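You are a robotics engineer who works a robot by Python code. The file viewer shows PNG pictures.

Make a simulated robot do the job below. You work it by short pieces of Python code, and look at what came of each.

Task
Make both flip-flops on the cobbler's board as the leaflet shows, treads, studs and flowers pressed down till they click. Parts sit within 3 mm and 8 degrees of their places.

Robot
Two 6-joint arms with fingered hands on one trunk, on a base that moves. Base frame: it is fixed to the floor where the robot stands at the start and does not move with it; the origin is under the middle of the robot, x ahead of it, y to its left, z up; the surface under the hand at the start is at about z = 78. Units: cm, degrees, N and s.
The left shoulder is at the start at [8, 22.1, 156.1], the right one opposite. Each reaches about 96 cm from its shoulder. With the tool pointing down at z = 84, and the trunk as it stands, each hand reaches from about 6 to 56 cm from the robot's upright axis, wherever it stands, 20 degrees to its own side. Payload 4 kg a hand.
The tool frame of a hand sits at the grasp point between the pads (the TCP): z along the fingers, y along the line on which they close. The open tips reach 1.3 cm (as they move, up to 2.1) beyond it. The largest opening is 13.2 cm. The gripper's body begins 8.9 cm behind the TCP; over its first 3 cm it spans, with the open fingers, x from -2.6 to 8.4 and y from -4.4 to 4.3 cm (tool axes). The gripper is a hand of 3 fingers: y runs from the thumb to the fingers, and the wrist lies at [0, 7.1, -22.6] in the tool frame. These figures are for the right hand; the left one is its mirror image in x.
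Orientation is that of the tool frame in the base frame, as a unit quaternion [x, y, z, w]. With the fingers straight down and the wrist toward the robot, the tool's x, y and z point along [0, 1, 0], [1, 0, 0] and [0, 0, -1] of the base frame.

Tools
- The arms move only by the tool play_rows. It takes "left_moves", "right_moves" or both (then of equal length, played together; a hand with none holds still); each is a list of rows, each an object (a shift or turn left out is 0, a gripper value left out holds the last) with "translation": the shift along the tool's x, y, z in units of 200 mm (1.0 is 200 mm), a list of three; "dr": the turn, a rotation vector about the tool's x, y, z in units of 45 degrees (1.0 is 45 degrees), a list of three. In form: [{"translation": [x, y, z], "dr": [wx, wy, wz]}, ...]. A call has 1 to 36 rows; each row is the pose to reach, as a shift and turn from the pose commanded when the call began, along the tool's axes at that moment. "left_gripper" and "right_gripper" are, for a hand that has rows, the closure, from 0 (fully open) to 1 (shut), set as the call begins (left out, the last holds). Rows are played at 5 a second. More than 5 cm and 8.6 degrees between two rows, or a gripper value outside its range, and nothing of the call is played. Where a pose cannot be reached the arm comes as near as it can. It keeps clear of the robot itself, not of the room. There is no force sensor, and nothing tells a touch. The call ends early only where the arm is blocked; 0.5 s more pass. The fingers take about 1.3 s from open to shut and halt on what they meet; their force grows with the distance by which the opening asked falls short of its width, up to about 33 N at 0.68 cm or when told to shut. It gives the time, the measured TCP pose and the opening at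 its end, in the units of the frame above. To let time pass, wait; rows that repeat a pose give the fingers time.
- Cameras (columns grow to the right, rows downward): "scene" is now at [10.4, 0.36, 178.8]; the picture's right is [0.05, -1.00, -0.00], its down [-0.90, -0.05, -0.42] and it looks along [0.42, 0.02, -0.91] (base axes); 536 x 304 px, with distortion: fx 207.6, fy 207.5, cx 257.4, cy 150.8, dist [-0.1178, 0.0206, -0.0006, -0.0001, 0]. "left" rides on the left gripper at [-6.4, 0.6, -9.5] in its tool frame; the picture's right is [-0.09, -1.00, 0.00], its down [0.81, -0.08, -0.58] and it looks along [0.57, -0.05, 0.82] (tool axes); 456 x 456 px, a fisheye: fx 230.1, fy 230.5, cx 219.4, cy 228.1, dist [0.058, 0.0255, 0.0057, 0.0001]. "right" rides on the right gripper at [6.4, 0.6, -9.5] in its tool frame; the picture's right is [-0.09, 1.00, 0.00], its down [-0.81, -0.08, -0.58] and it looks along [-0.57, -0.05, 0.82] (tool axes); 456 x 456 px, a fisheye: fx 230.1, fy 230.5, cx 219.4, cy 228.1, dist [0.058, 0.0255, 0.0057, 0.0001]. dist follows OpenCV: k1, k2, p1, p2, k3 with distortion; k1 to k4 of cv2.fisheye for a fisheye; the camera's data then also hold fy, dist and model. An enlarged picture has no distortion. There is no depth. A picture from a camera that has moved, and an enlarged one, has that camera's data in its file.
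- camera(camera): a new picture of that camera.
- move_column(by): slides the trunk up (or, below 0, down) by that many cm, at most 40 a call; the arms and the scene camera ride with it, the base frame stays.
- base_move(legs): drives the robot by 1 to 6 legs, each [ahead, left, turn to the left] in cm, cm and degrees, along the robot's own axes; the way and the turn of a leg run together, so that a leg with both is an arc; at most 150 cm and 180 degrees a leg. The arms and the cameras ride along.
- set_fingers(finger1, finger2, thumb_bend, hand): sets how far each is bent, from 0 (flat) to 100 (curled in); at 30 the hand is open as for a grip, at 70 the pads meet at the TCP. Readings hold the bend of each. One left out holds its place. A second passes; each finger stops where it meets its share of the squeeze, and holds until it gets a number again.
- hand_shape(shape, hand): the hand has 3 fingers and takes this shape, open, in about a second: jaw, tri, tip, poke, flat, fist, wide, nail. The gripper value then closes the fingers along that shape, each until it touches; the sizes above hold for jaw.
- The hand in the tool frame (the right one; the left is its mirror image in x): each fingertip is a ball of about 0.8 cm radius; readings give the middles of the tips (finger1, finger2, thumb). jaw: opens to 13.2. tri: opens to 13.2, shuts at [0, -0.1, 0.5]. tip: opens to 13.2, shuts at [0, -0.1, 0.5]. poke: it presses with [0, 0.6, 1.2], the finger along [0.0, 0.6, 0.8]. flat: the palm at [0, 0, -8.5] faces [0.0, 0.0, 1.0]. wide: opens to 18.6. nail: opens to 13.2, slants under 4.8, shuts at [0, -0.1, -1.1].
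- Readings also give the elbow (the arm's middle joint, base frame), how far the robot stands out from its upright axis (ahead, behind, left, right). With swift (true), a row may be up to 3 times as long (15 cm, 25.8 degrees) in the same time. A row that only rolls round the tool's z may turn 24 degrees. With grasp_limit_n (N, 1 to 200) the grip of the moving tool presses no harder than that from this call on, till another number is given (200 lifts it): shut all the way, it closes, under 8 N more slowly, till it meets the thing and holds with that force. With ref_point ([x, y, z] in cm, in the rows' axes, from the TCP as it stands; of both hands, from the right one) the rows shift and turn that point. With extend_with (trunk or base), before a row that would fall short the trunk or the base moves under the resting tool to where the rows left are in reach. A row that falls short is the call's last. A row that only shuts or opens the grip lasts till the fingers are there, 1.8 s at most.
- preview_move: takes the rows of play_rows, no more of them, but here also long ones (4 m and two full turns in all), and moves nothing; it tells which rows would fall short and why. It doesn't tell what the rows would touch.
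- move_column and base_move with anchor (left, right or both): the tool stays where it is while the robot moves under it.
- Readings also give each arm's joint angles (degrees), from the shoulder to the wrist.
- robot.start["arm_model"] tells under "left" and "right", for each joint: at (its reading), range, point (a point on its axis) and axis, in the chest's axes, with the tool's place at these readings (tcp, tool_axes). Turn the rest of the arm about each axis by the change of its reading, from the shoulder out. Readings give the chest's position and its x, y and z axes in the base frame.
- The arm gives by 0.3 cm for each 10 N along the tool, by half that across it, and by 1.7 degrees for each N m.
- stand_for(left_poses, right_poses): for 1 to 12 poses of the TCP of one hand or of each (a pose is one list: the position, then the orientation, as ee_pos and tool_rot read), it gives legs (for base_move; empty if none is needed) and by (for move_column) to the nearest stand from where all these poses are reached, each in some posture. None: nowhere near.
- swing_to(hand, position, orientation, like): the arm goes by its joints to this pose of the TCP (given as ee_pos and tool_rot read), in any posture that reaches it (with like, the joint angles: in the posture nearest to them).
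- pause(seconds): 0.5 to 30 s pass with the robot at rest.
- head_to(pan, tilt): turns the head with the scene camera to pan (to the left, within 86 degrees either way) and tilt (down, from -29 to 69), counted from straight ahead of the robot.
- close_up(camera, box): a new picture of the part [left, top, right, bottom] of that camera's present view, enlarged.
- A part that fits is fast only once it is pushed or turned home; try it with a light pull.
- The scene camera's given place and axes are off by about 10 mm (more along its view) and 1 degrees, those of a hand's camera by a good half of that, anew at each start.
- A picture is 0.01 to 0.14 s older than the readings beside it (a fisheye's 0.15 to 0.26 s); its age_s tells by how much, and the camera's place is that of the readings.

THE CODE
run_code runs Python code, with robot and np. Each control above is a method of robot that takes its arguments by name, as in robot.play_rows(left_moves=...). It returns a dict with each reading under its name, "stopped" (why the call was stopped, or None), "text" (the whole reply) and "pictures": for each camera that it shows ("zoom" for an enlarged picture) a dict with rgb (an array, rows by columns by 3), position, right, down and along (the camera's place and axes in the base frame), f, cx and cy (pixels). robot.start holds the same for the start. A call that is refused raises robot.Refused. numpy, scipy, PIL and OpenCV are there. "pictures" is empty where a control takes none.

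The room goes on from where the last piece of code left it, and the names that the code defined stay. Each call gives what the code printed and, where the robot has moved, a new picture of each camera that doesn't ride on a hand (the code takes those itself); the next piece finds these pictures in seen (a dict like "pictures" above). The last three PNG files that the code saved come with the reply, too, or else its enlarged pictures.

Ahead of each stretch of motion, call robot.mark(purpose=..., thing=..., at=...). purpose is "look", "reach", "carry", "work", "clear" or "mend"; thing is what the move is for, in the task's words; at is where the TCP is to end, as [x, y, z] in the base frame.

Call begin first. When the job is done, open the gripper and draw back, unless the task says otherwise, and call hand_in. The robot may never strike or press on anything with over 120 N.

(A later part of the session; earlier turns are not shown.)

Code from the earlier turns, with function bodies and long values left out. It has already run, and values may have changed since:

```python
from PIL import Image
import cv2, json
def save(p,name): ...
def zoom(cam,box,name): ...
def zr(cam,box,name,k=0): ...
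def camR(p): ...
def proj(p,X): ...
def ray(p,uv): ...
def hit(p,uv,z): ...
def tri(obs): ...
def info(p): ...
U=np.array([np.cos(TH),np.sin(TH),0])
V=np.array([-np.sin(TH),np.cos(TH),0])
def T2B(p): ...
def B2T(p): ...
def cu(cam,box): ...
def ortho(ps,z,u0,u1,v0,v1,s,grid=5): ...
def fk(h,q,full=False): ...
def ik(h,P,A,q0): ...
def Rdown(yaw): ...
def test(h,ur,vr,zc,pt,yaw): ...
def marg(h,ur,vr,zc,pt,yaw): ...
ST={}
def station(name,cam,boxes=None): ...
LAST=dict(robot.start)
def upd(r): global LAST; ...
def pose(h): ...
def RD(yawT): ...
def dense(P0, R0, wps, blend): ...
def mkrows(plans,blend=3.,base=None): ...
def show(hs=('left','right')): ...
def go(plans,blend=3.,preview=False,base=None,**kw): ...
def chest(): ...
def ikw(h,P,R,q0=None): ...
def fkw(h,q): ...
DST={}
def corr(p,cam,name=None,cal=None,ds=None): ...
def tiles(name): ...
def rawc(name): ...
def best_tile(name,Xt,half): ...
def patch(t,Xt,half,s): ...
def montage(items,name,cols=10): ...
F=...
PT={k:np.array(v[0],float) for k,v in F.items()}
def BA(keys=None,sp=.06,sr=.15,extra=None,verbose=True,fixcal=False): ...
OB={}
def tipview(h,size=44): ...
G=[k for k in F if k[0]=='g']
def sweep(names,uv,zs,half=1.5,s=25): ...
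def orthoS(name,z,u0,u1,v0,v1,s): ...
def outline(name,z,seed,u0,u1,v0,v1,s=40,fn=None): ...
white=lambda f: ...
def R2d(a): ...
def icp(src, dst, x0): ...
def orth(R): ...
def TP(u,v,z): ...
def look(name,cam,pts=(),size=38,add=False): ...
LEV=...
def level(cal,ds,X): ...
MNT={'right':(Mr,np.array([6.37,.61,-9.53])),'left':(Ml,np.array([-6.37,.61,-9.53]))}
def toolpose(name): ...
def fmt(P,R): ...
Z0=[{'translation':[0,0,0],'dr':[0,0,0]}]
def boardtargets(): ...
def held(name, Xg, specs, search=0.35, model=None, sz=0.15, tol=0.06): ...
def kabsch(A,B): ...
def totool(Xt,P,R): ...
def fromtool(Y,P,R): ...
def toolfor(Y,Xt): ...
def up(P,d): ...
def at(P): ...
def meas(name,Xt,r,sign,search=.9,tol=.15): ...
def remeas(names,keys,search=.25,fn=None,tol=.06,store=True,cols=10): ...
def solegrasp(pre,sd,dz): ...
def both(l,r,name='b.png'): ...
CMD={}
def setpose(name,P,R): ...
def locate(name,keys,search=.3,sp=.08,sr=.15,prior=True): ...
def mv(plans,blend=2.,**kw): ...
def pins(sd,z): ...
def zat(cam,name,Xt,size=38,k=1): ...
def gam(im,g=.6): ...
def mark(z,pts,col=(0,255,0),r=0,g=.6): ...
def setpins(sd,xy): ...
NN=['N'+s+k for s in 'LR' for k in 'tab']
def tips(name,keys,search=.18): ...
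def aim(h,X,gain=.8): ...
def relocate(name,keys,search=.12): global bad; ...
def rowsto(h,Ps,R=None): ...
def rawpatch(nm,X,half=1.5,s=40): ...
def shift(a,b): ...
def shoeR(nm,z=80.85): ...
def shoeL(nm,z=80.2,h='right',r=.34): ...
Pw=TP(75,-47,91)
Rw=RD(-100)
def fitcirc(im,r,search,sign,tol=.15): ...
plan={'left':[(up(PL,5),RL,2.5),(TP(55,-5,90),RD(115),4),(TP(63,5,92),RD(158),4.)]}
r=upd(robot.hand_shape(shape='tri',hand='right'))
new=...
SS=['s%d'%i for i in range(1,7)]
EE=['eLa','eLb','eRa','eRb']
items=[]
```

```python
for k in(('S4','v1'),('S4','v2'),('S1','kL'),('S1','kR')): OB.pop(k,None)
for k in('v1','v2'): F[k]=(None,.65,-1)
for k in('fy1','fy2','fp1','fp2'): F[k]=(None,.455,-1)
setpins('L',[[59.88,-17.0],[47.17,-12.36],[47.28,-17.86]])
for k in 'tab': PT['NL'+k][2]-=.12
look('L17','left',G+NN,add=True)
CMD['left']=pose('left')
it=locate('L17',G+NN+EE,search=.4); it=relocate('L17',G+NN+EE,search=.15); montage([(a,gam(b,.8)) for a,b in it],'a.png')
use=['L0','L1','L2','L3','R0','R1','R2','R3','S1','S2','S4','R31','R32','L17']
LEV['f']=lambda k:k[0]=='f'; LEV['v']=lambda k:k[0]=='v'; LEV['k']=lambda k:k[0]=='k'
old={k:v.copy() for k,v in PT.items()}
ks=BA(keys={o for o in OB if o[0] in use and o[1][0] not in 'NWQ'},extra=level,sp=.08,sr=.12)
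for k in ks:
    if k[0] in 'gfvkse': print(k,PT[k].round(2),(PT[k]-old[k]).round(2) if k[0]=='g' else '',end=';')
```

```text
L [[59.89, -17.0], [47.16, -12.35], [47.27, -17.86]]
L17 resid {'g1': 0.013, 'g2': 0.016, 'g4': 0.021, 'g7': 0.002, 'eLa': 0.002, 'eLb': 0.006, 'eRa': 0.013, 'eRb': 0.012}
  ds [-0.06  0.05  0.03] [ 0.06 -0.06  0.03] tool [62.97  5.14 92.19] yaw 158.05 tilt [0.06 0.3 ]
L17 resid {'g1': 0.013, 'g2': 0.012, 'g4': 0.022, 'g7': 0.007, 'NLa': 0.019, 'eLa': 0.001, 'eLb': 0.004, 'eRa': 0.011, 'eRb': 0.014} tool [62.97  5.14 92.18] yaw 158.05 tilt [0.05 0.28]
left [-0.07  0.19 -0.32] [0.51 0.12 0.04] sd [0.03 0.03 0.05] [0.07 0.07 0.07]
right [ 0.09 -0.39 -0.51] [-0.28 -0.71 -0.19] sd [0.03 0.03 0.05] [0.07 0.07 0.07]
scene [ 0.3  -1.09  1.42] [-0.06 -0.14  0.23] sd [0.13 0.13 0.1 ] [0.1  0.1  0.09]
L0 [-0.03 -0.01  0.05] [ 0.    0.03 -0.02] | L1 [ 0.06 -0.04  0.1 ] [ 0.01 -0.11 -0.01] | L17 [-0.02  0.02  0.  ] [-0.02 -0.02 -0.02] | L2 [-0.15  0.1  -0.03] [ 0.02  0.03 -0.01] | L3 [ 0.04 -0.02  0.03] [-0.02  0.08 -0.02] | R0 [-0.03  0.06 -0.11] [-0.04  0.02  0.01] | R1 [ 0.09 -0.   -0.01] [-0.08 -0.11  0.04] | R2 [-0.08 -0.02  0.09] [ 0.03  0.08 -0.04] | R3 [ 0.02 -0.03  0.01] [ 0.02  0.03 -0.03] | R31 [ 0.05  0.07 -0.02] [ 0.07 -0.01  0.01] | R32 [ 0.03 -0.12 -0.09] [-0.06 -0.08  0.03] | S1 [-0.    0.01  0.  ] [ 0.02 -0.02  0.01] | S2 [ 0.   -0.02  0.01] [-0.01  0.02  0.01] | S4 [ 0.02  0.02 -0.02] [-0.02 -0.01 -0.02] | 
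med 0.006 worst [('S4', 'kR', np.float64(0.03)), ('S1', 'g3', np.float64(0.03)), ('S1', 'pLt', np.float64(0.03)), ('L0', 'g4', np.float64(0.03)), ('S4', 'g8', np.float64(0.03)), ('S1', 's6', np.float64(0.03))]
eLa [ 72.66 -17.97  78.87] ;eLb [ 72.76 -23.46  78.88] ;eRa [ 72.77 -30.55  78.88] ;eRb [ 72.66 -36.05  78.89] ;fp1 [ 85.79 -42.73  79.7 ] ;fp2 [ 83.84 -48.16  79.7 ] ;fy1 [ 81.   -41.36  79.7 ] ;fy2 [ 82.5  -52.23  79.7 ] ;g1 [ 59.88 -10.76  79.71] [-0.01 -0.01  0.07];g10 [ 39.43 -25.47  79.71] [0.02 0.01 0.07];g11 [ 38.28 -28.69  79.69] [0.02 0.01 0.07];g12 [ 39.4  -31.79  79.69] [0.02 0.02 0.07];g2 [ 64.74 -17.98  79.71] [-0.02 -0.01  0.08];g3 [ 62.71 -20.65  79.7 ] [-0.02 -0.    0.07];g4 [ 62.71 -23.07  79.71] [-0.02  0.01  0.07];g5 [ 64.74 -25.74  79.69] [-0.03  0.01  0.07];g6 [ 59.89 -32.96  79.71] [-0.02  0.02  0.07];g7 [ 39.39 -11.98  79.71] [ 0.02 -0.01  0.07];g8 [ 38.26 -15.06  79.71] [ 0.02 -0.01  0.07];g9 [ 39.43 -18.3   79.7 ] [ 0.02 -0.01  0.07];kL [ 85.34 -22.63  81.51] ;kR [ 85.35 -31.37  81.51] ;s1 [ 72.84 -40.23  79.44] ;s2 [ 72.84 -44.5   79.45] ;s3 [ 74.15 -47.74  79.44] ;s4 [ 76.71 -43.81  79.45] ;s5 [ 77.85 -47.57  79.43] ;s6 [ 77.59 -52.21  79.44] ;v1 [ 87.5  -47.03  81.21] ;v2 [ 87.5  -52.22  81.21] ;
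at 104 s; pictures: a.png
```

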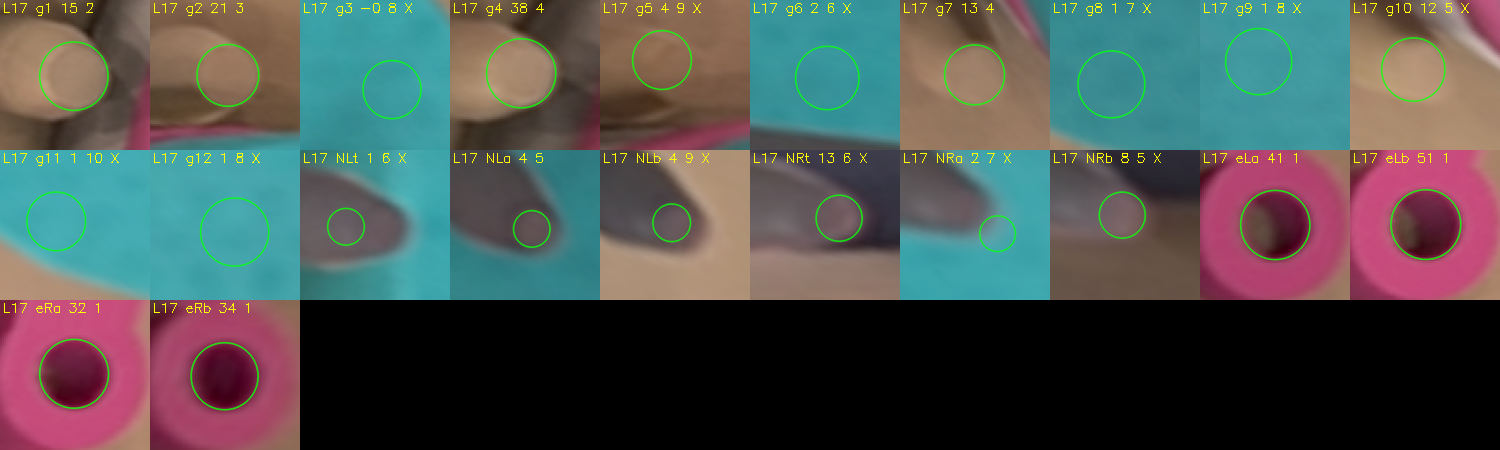

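```python
for k in PT:
    if k[0] in 'NWQ': PT[k][2]+=.07
for n in DST:
    if n not in use: DST[n][2]+=.05
ZF=80.9
ims=[]
for X in ([58,-10.8,80],[45,-11.3,80],[59,-23.3,80],[44,-25.2,80]):
    z=zat('left','L17',X,size=19); ims.append(gam(z['rgb'],.7))
its=[]
for k in NN:
    z=zat('left','L17',PT[k],size=19); 
    p=proj(z,T2B(PT[k])); im=mark(z,[PT[k]],r=.11,g=.6); x,y=int(p[0]),int(p[1]); its.append((k,cv2.resize(im[y-50:y+50,x-50:x+50],(300,300),interpolation=cv2.INTER_CUBIC)))
Image.fromarray(np.vstack([np.hstack(ims[:2]),np.hstack(ims[2:])])).save('a.png'); montage(its,'b.png',3)
for nm in('L15','L16'):
    relocate(nm,G); tips(nm,['NLt','NLa','NLb'],search=.2)
CMD['left']=toolpose('L17')
for nm in('R27','R29'):
    relocate(nm,G); tips(nm,['NRt','NRa','NRb'],search=.2)
CMD['right']=toolpose('R32'); print(fmt(*CMD['right']))
print({k:PT[k].round(2).tolist() for k in NN})
```

```text
L15 resid {'g4': 0.001, 'g10': 0.001} tool [ 51.3  -15.27  81.38] yaw 89.43 tilt [-0.11  0.51]
L15 NLt [-0.03  0.01] c 6.9; L15 NLa [ 0.06 -0.03] c 35.5; L15 NLb [0.04 0.  ] c 9.0; 
L16 resid {'g1': 0.006, 'g4': 0.006, 'g10': 0.004} tool [ 51.27 -15.25  81.28] yaw 89.27 tilt [-0.09  0.51]
L16 NLt [-0.01 -0.03] c 6.7; L16 NLa [ 0.1  -0.05] c 36.1; L16 NLb [ 0.06 -0.01] c 6.3; 
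R27 resid {'g2': 0.003, 'g3': 0.004, 'g9': 0.001} tool [ 51.4  -28.61  81.12] yaw -89.96 tilt [-0.01  0.12]
R27 NRt [-0.    0.01] c 5.9; R27 NRa [-0.03  0.04] c 33.1; R27 NRb [-0.09  0.03] c 7.8; 
R29 resid {'g2': 0.003, 'g3': 0.003, 'g9': 0.001} tool [ 51.45 -28.64  81.21] yaw -89.98 tilt [0.03 0.1 ]
R29 NRt [-0.01  0.01] c 6.5; R29 NRa [-0.04  0.04] c 33.9; R29 NRb [-0.1   0.03] c 6.5; 
[ 74.99 -46.97  90.98] yaw -99.94 tilt [-0.12 -0.03]
{'NLt': [59.89, -17.0, 84.51], 'NLa': [47.16, -12.35, 81.9], 'NLb': [47.27, -17.86, 81.9], 'NRt': [59.85, -26.73, 84.53], 'NRa': [47.23, -25.86, 81.92], 'NRb': [47.11, -31.37, 81.92]}
at 104 s; pictures: a.png, b.png
```

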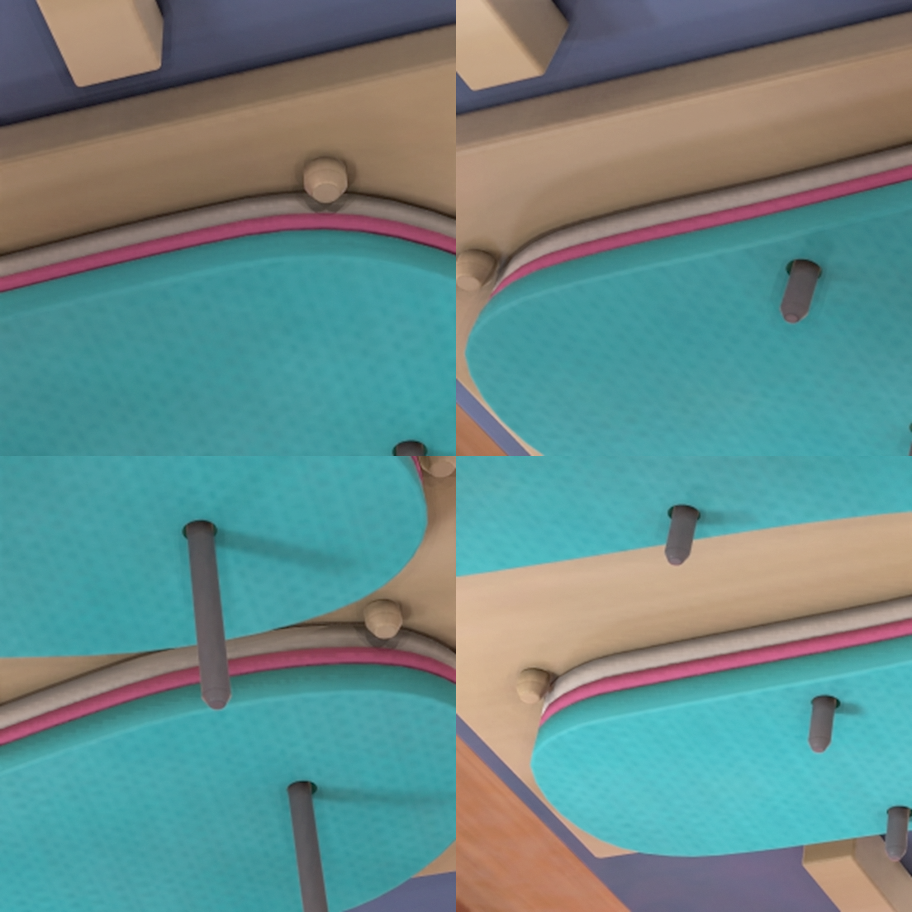

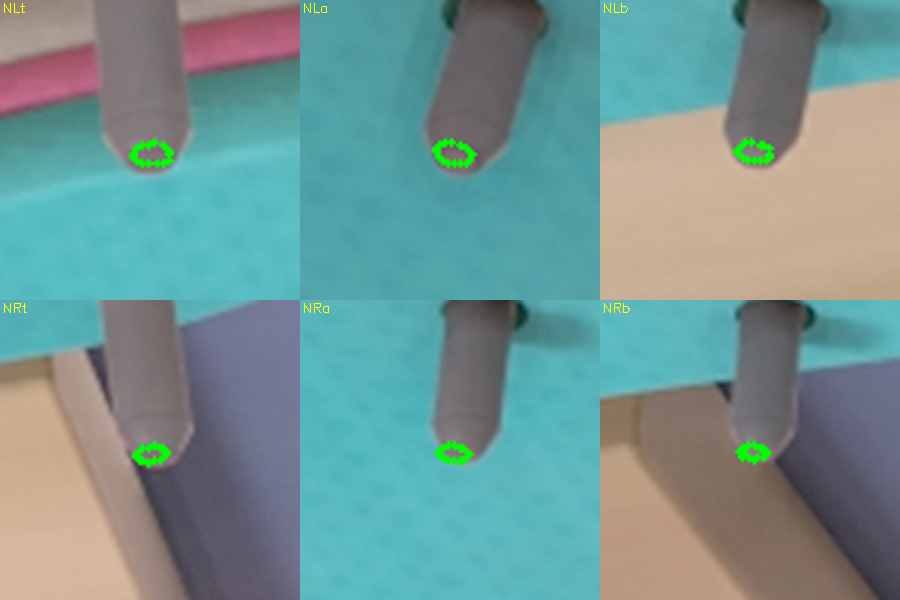

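```python
a=zr('scene',[430,100,536,200],'a.png')
b=zr('scene',[0,90,130,170],'b.png')
Image.fromarray(cv2.resize(gam(ST['S1']['raw']['rgb'],.8)[0:150,360:536],None,fx=6,fy=6,interpolation=cv2.INTER_CUBIC)).save('c.png')
p=rawc('R32')
for uv in([60,40],[20,62],[110,12]): print(B2T(hit(p,uv,78.1)).round(1))
```

```text
[ 91.1 -35.7  78.1]
[ 91.6 -30.3  78.1]
[ 91.1 -41.3  78.1]
at 104 s; pictures: a.png, b.png, c.png
```

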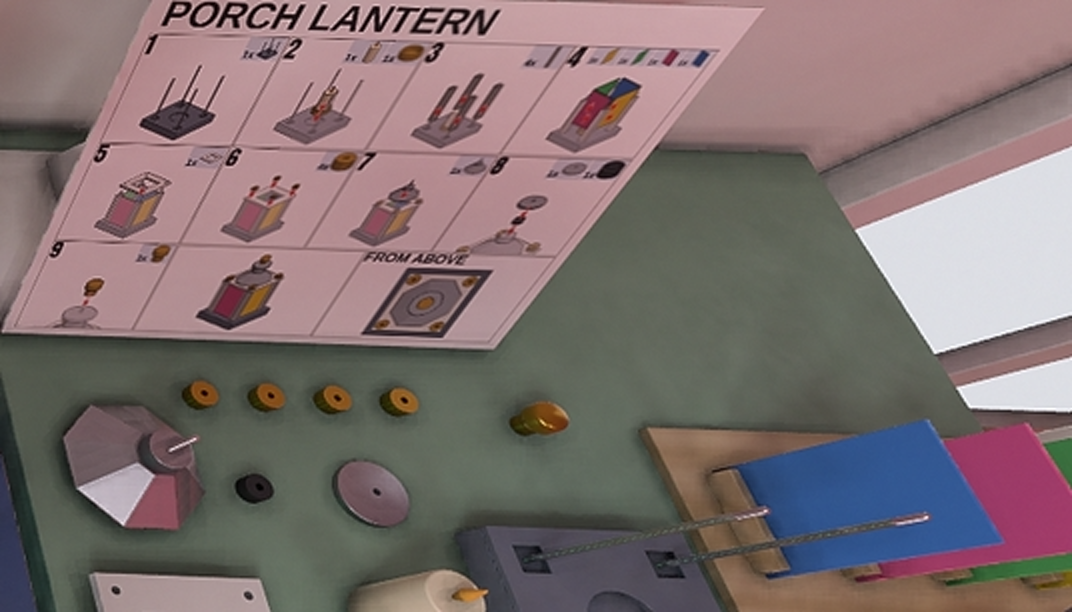

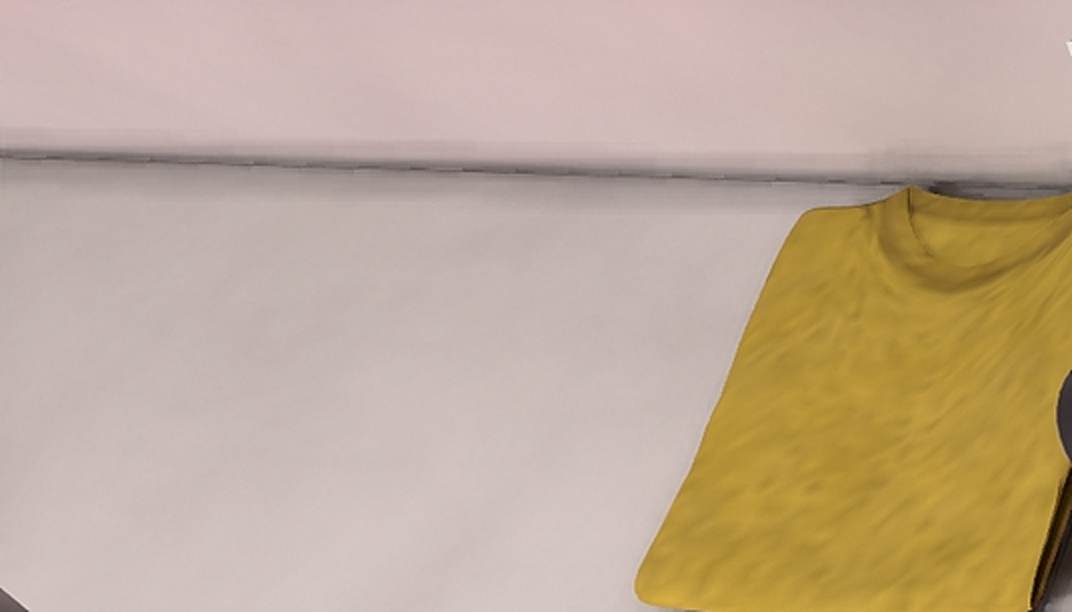

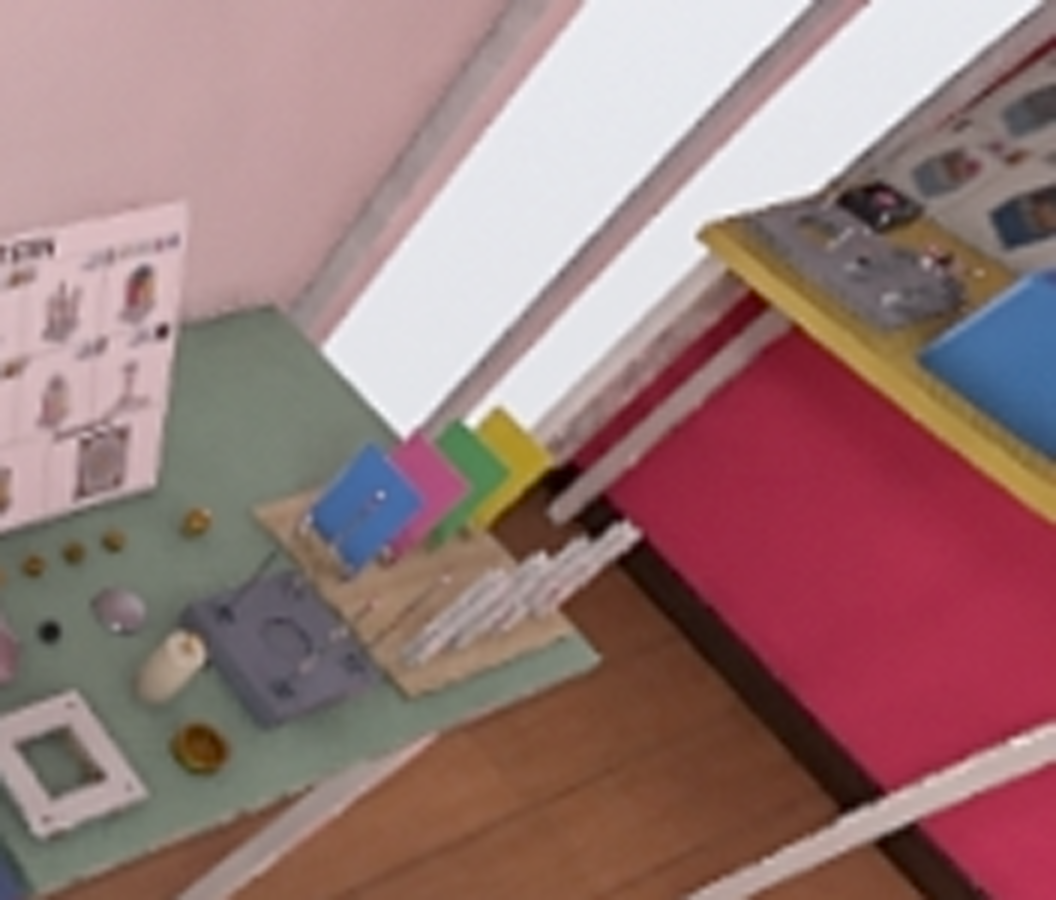

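```python
p=rawc('S1')
for z in(0,8): print('corner',z,B2T(hit(p,[454.2,78.3],z)).round(1),B2T(hit(p,[455,80],z)).round(1))
print('green far corner',B2T(hit(p,[360+272/6,305/6],78.1)).round(1))
im=ortho([rawc('S4')]+tiles('S4'),78.1,80,100,-45,-10,25,grid=2)
im2=ortho([rawc('R32')]+sorted(tiles('R32'),key=lambda t:t['f']),78.1,80,100,-45,-10,25,grid=2)
Image.fromarray(gam(np.vstack([im,im2]),.7)).save('a.png')
z=zr('scene',[300,85,400,142],'b.png'); 
look('S4','scene',[[62,-45,95]],add=True)
a=zr('left',[230,330,330,430],'c.png',2)
```

```text
corner 0 [  95.3 -311.9    0. ] [  92.6 -310.6    0. ]
corner 8 [  91.4 -298.1    8. ] [  88.9 -296.9    8. ]
green far corner [  93.6 -157.5   78.1]
at 104 s; pictures: a.png, b.png, c.png
```

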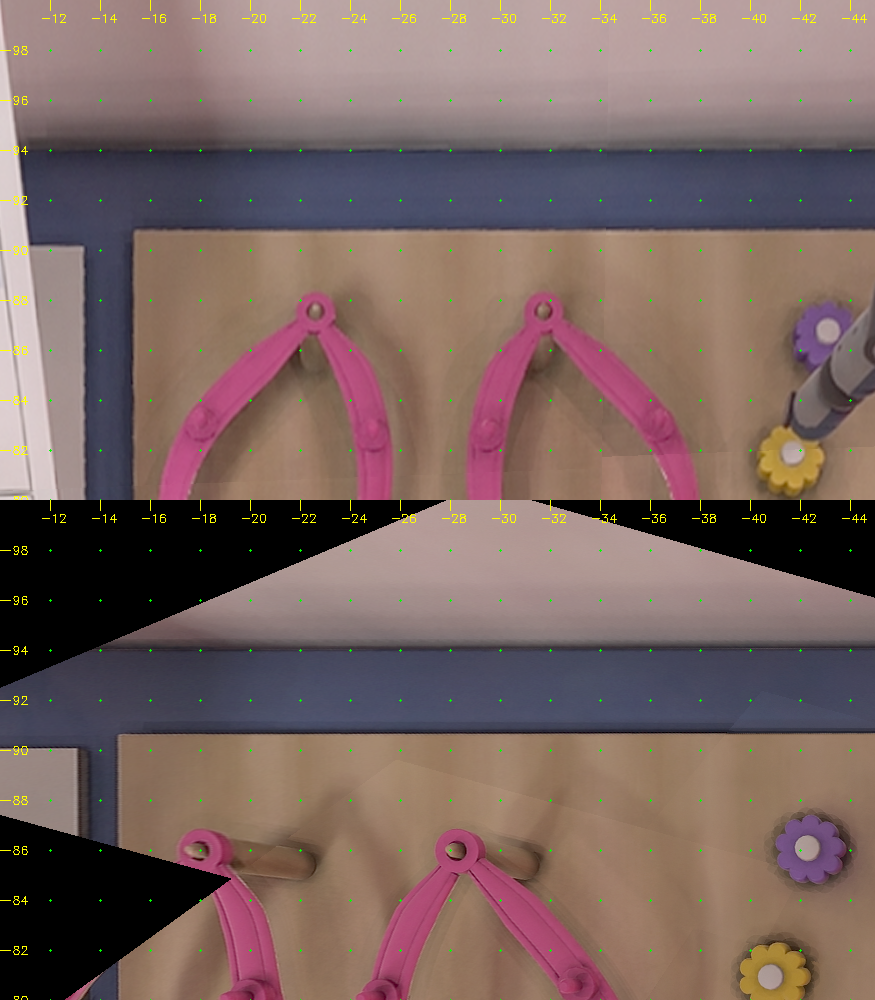

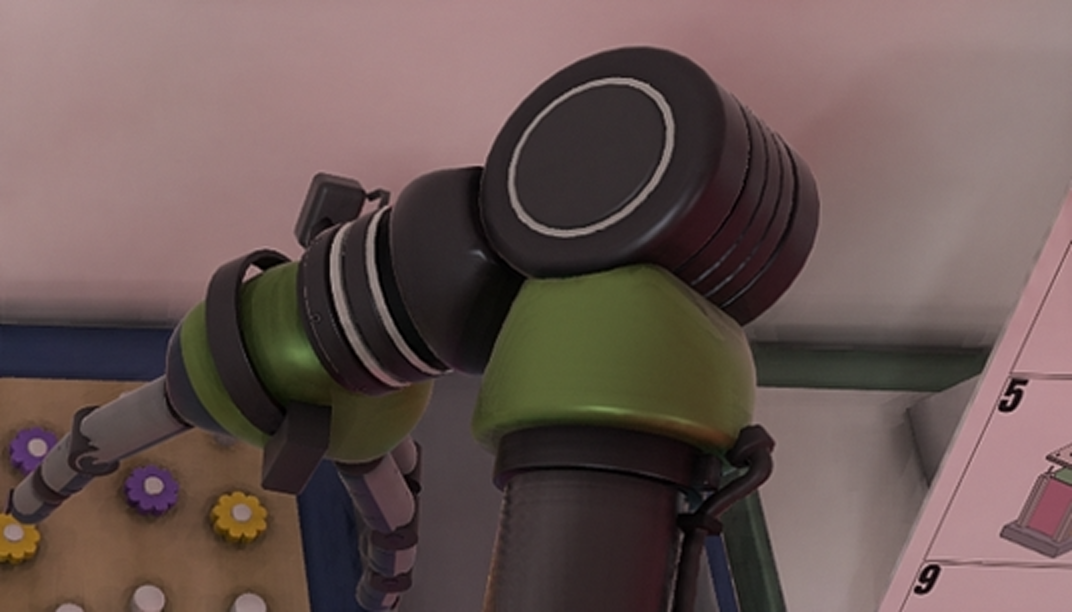

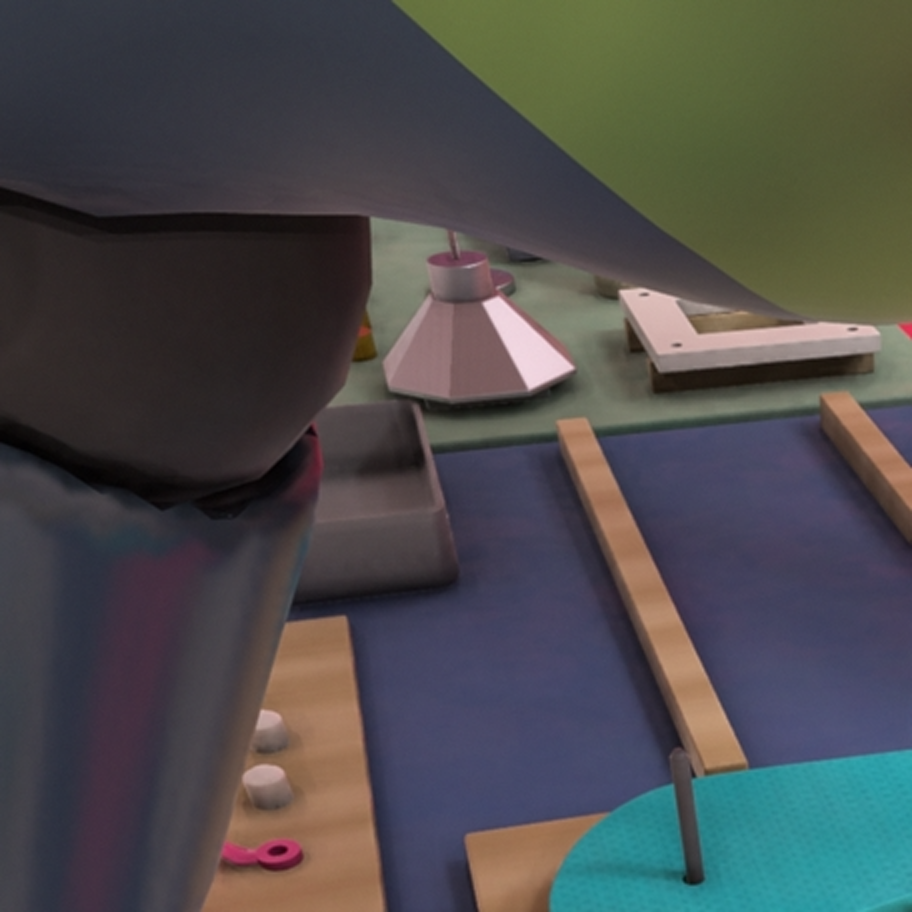

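```python
def toolray(nm,uv,x):
    p=rawc(nm); P,R=toolpose(nm); o=(p['position']-P)@R; d=ray(p,np.array(uv,float))@R; t=(x-o[0])/d[0]; return (o+t*d).round(2)
k=456/700
for n,uv,x in(('f PIP',(568,382),2.3),('f PIPout',(600,385),2.0),('f DIP',(487,311),2.1),('t PIP',(122,437),1.2),('t PIPout',(92,440),1.0),('t base',(100,600),1.0)):
    print(n,toolray('R31',np.array(uv)*k,x))
P,R=CMD['right']; z=corr(cu('scene',[300,85,400,142]),'scene','S4')
im=gam(z['rgb'],.7)
for q in [(8.4,y,zz) for y in(-1,2.5) for zz in(-8,-11.5)]+[(0,0,0),(0,7.1,-22.6)]:
    uv=proj(z,P+R@np.array(q)); cv2.circle(im,(int(uv[0]),int(uv[1])),2,(255,255,0),-1)
Image.fromarray(im).resize((1340,765),Image.BICUBIC).save('a.png')
for y in(-140,-146,-152): print(y,[marg('right',21.0,-23.5,141.2,p,y) for p in((87.5,-47,81.2),(87.5,-52.2,81.2),(87.5,-52.2,87),(85.8,-42.7,79.8))])
```

```text
f PIP [ 2.3   5.   -4.83]
f PIPout [ 2.    6.01 -4.73]
f DIP [ 2.1   4.37 -1.48]
t PIP [ 1.2  -5.29 -4.65]
t PIPout [ 1.   -6.47 -4.6 ]
t base [ 1.   -4.1  -8.47]
-140 [47, 51, 42, 43]
-146 [40, 46, 40, 35]
-152 [33, 39, 34, 28]
at 104 s; pictures: a.png
```

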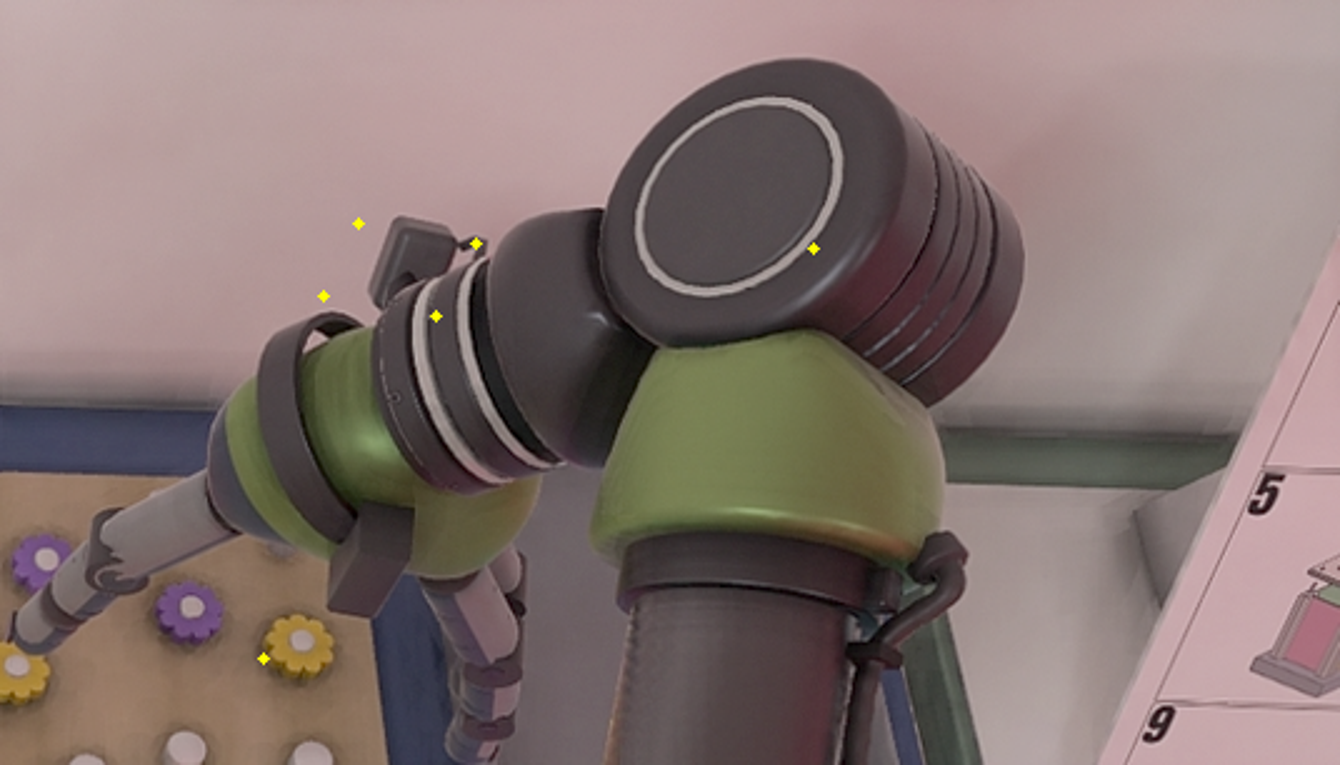

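```python
RS=RD(-143)
P1=TP(85.6,-47.4,84.6)
robot.mark(purpose='reach',thing='toe sleeve',at=at(TP(87.5,-47.03,81.2)))
r=mv({'right':[(P1,RS,1.5)]},right_gripper=.76,grasp_limit_n=200)
TRAY=SS+['fy1','fy2','fp1','fp2','v1','v2','kL','kR']+EE
look('R33','right',TRAY)
it=locate('R33',TRAY); it=relocate('R33',TRAY); montage(it,'a.png'); save(ST['R33']['raw'],'b.png')
```

```text
11 rows
right T [ 85.59 -47.28  84.48] yaw -143.13 z [-0.0016  0.0012 -1.    ] open 3.06 q [6.2, 20.6, 0.0, 75.6, 28.8, -67.7, 132.1] tips [[1.29, 2.27, 0.5], [-1.16, 2.35, 0.47], [0.03, -2.55, 0.36]]
t 106.3 stopped None
R33 resid {'s1': 0.003, 's4': 0.069, 's6': 0.027, 'fy1': 0.015, 'fy2': 0.016, 'v1': 0.011, 'v2': 0.005, 'kR': 0.011, 'eLa': 0.004, 'eLb': 0.003, 'eRa': 0.014, 'eRb': 0.005}
  ds [-0.11 -0.08  0.1 ] [ 0.1 -0.3  0.5] tool [ 85.49 -47.35  84.66] yaw -142.67 tilt [0.08 0.09]
R33 resid {'s1': 0.004, 's4': 0.06, 's6': 0.027, 'fy1': 0.012, 'fy2': 0.018, 'v1': 0.009, 'v2': 0.005, 'kR': 0.003, 'eLa': 0.002, 'eLb': 0.005, 'eRa': 0.012, 'eRb': 0.005} tool [ 85.49 -47.35  84.66] yaw -142.66 tilt [0.13 0.1 ]
at 106 s; pictures: scene, a.png, b.png
```

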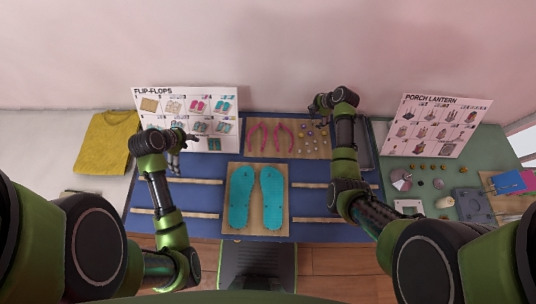

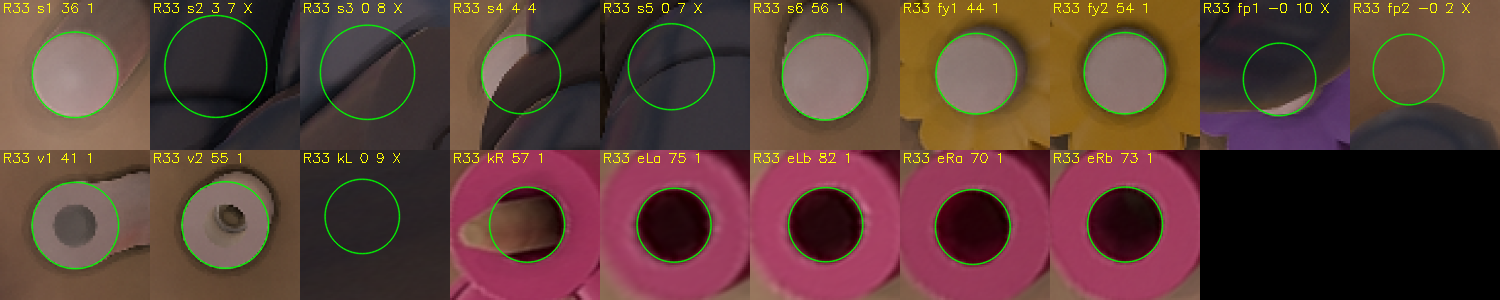

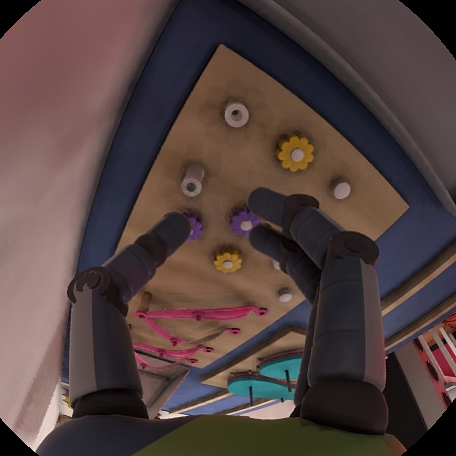

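```python
def toolat(Xt,R,y): return T2B(Xt)-R@np.array(y,float)
Pg=toolat(PT['v1'],RS,[0,.28,-.03])
r=mv({'right':[(up(Pg,2.2),RS,1.2),(Pg,RS,.8)]},blend=1.)
look('R34','right',TRAY)
it=locate('R34',[k for k in TRAY if k not in('s2','s3','s4','s5')]); it=relocate('R34',[k for k in TRAY if k not in('s2','s3','s4','s5')]); montage(it,'a.png'); save(ST['R34']['raw'],'b.png')
print(totool(PT['v1'],*CMD['right']).round(2))
z=zat('right','R34',PT['v1'],size=55); Image.fromarray(gam(z['rgb'],.7)).resize((912,912),Image.BICUBIC).save('c.png')
```

```text
7 rows
right T [ 87.74 -46.89  81.06] yaw -143.25 z [-0.0016  0.0012 -1.    ] open 3.06 q [5.5, 24.9, 0.0, 63.4, 30.4, -60.4, 128.5] tips [[1.29, 2.27, 0.5], [-1.16, 2.35, 0.47], [0.03, -2.55, 0.36]]
t 108.1 stopped None
R34 resid {'s1': 0.045, 's6': 0.031, 'fy1': 0.018, 'fy2': 0.01, 'fp1': 0.013, 'v1': 0.011, 'v2': 0.002, 'kR': 0.008, 'eLa': 0.005, 'eLb': 0.006, 'eRa': 0.005, 'eRb': 0.003}
  ds [ 0.03 -0.05  0.12] [ 0.02 -0.03 -0.02] tool [ 87.74 -46.92  81.24] yaw -143.23 tilt [-0.05  0.2 ]
R34 resid {'s6': 0.026, 'fy1': 0.018, 'fy2': 0.011, 'fp1': 0.013, 'v1': 0.013, 'v2': 0.001, 'kR': 0.008, 'eLa': 0.004, 'eLb': 0.003, 'eRa': 0.004, 'eRb': 0.005} tool [ 87.73 -46.92  81.24] yaw -143.24 tilt [-0.04  0.21]
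[-0.05  0.25  0.02]
at 108 s; pictures: scene, a.png, b.png, c.png
```

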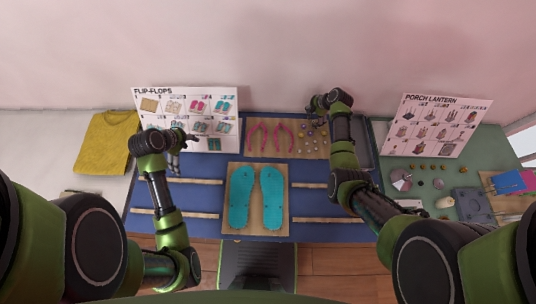

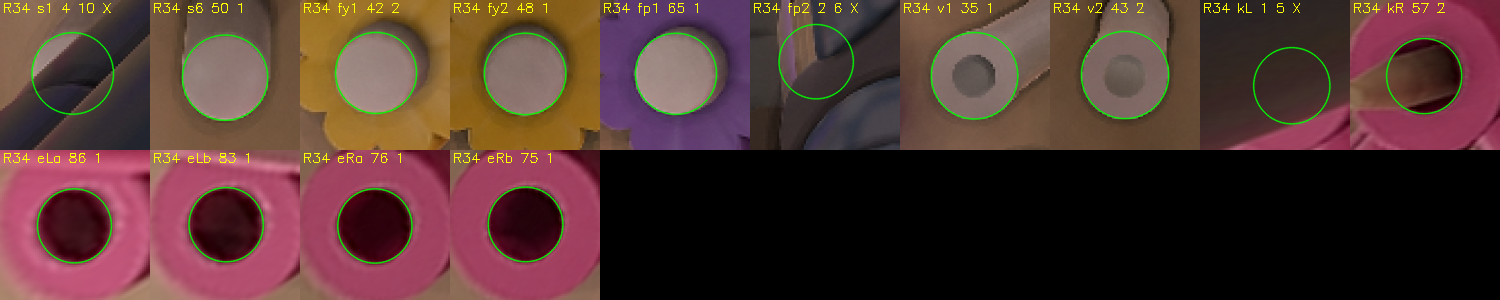

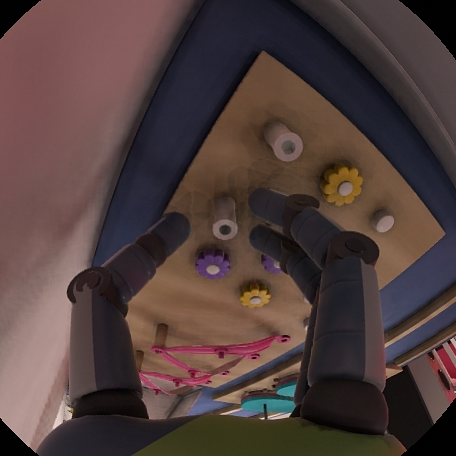

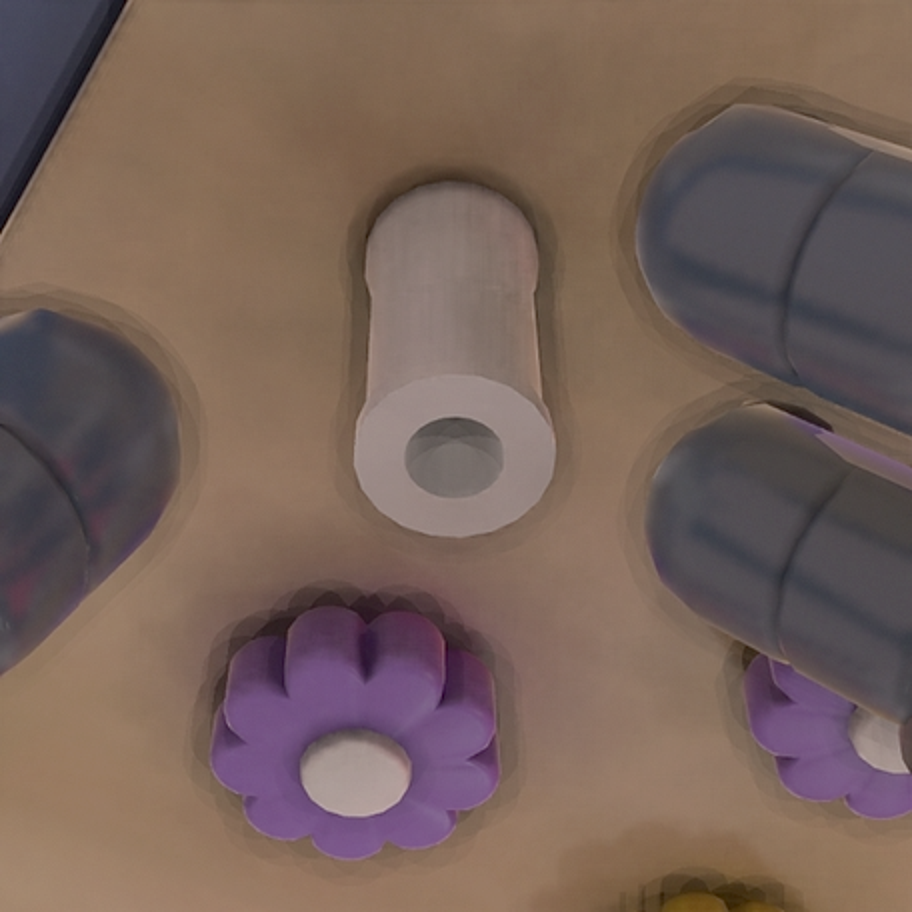

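```python
r=upd(robot.play_rows(right_moves=Z0,right_gripper=1,grasp_limit_n=4)); show(['right'])
look('R35','right',TRAY); setpose('R35',*CMD['right'])
z=zat('right','R35',PT['v1'],size=45); Image.fromarray(gam(z['rgb'],.7)).resize((912,912),Image.BICUBIC).save('c.png')
```

```text
right T [ 87.74 -46.89  81.04] yaw -143.25 z [-0.0016  0.0012 -1.    ] open 0.0 q [5.5, 24.9, 0.0, 63.3, 30.4, -60.4, 128.4] tips [[1.18, 0.59, 0.57], [-1.23, 0.96, 0.67], [0.0, -0.84, 0.4]]
t 110.0 stopped None
at 110 s; pictures: scene, c.png
```

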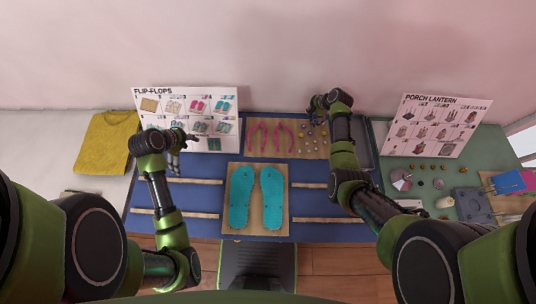

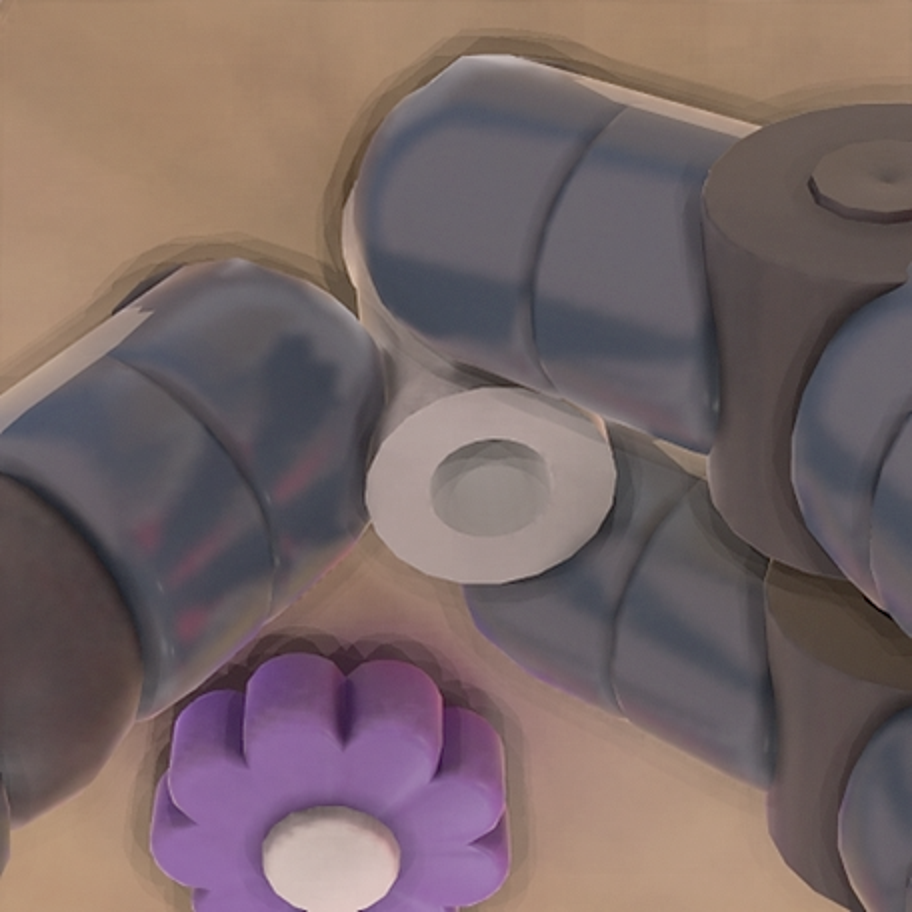

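```python
m=meas('R35',PT['v1'],.32,1,search=.4); print(m['X'].round(2),m['r'])
P0,R0=CMD['right']; Yt=totool(m['X'],P0,R0); Yb=totool(PT['v1']-[0,0,2.63],P0,R0); print(Yt.round(2),Yb.round(2))
RB=RD(-105)
Ph=toolat(up(PT['NRt'],.6),RB,(Yb+np.r_[Yt[:2],Yb[2]])/2); print(fmt(Ph,RB))
robot.mark(purpose='carry',thing='toe sleeve',at=at(up(Ph,-4)))
r=mv({'right':[(up(P0,1.5),R0,.8),(up(P0,6),R0,2.),(up(Ph,1.2)+U*3-V*2,RB,4.),(Ph,RB,1.)]},blend=2)
BM=G+NN
look('R36','right',BM+[fromtool(Yt,Ph,RB)])
it=locate('R36',BM); it=relocate('R36',BM); montage(it,'a.png'); 
def side(Xt,size=19,g=.7):
    return zat('left','L17',Xt,size=size)
zl=side(up(PT['NRt'],1.2),size=22); zh=zat('right','R36',up(PT['NRt'],1.5),size=45)
mark(zl,[PT['NRt']],r=.11,g=.7); mark(zh,[PT['NRt']],r=.11,g=.7)
Image.fromarray(np.hstack([zl['vis'],zh['vis']])).resize((1500,750),Image.BICUBIC).save('c.png')
```

```text
[ 87.21 -46.95  81.21] 0.32320119938774
[-0.28  0.44  0.02] [-0.04  0.26  2.65]
[ 60.09 -26.44  87.78] yaw -105.00 tilt [0. 0.]
18 rows
right T [ 60.18 -26.34  87.53] yaw -105.33 z [ 0.0018 -0.007  -1.    ] open 0.0 q [-23.6, -8.8, 0.0, 116.5, 30.4, -81.5, 130.7] tips [[1.27, 0.6, 0.66], [-1.17, 0.86, 0.66], [0.0, -0.84, 0.4]]
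t 114.2 stopped None
R36 resid {'g2': 0.02, 'g3': 0.006, 'g5': 0.024, 'g6': 0.044, 'NRa': 0.019}
  ds [ 0.15 -0.02 -0.02] [0.03 0.21 0.18] tool [ 60.36 -26.42  87.6 ] yaw -105.20 tilt [ 0.05 -0.19]
R36 resid {'g2': 0.003, 'g3': 0.012, 'g5': 0.015, 'g6': 0.008, 'g9': 0.01, 'NLt': 0.047, 'NLb': 0.014, 'NRa': 0.069} tool [ 60.35 -26.38  87.54] yaw -105.26 tilt [ 0.04 -0.25]
at 114 s; pictures: scene, a.png, c.png
```

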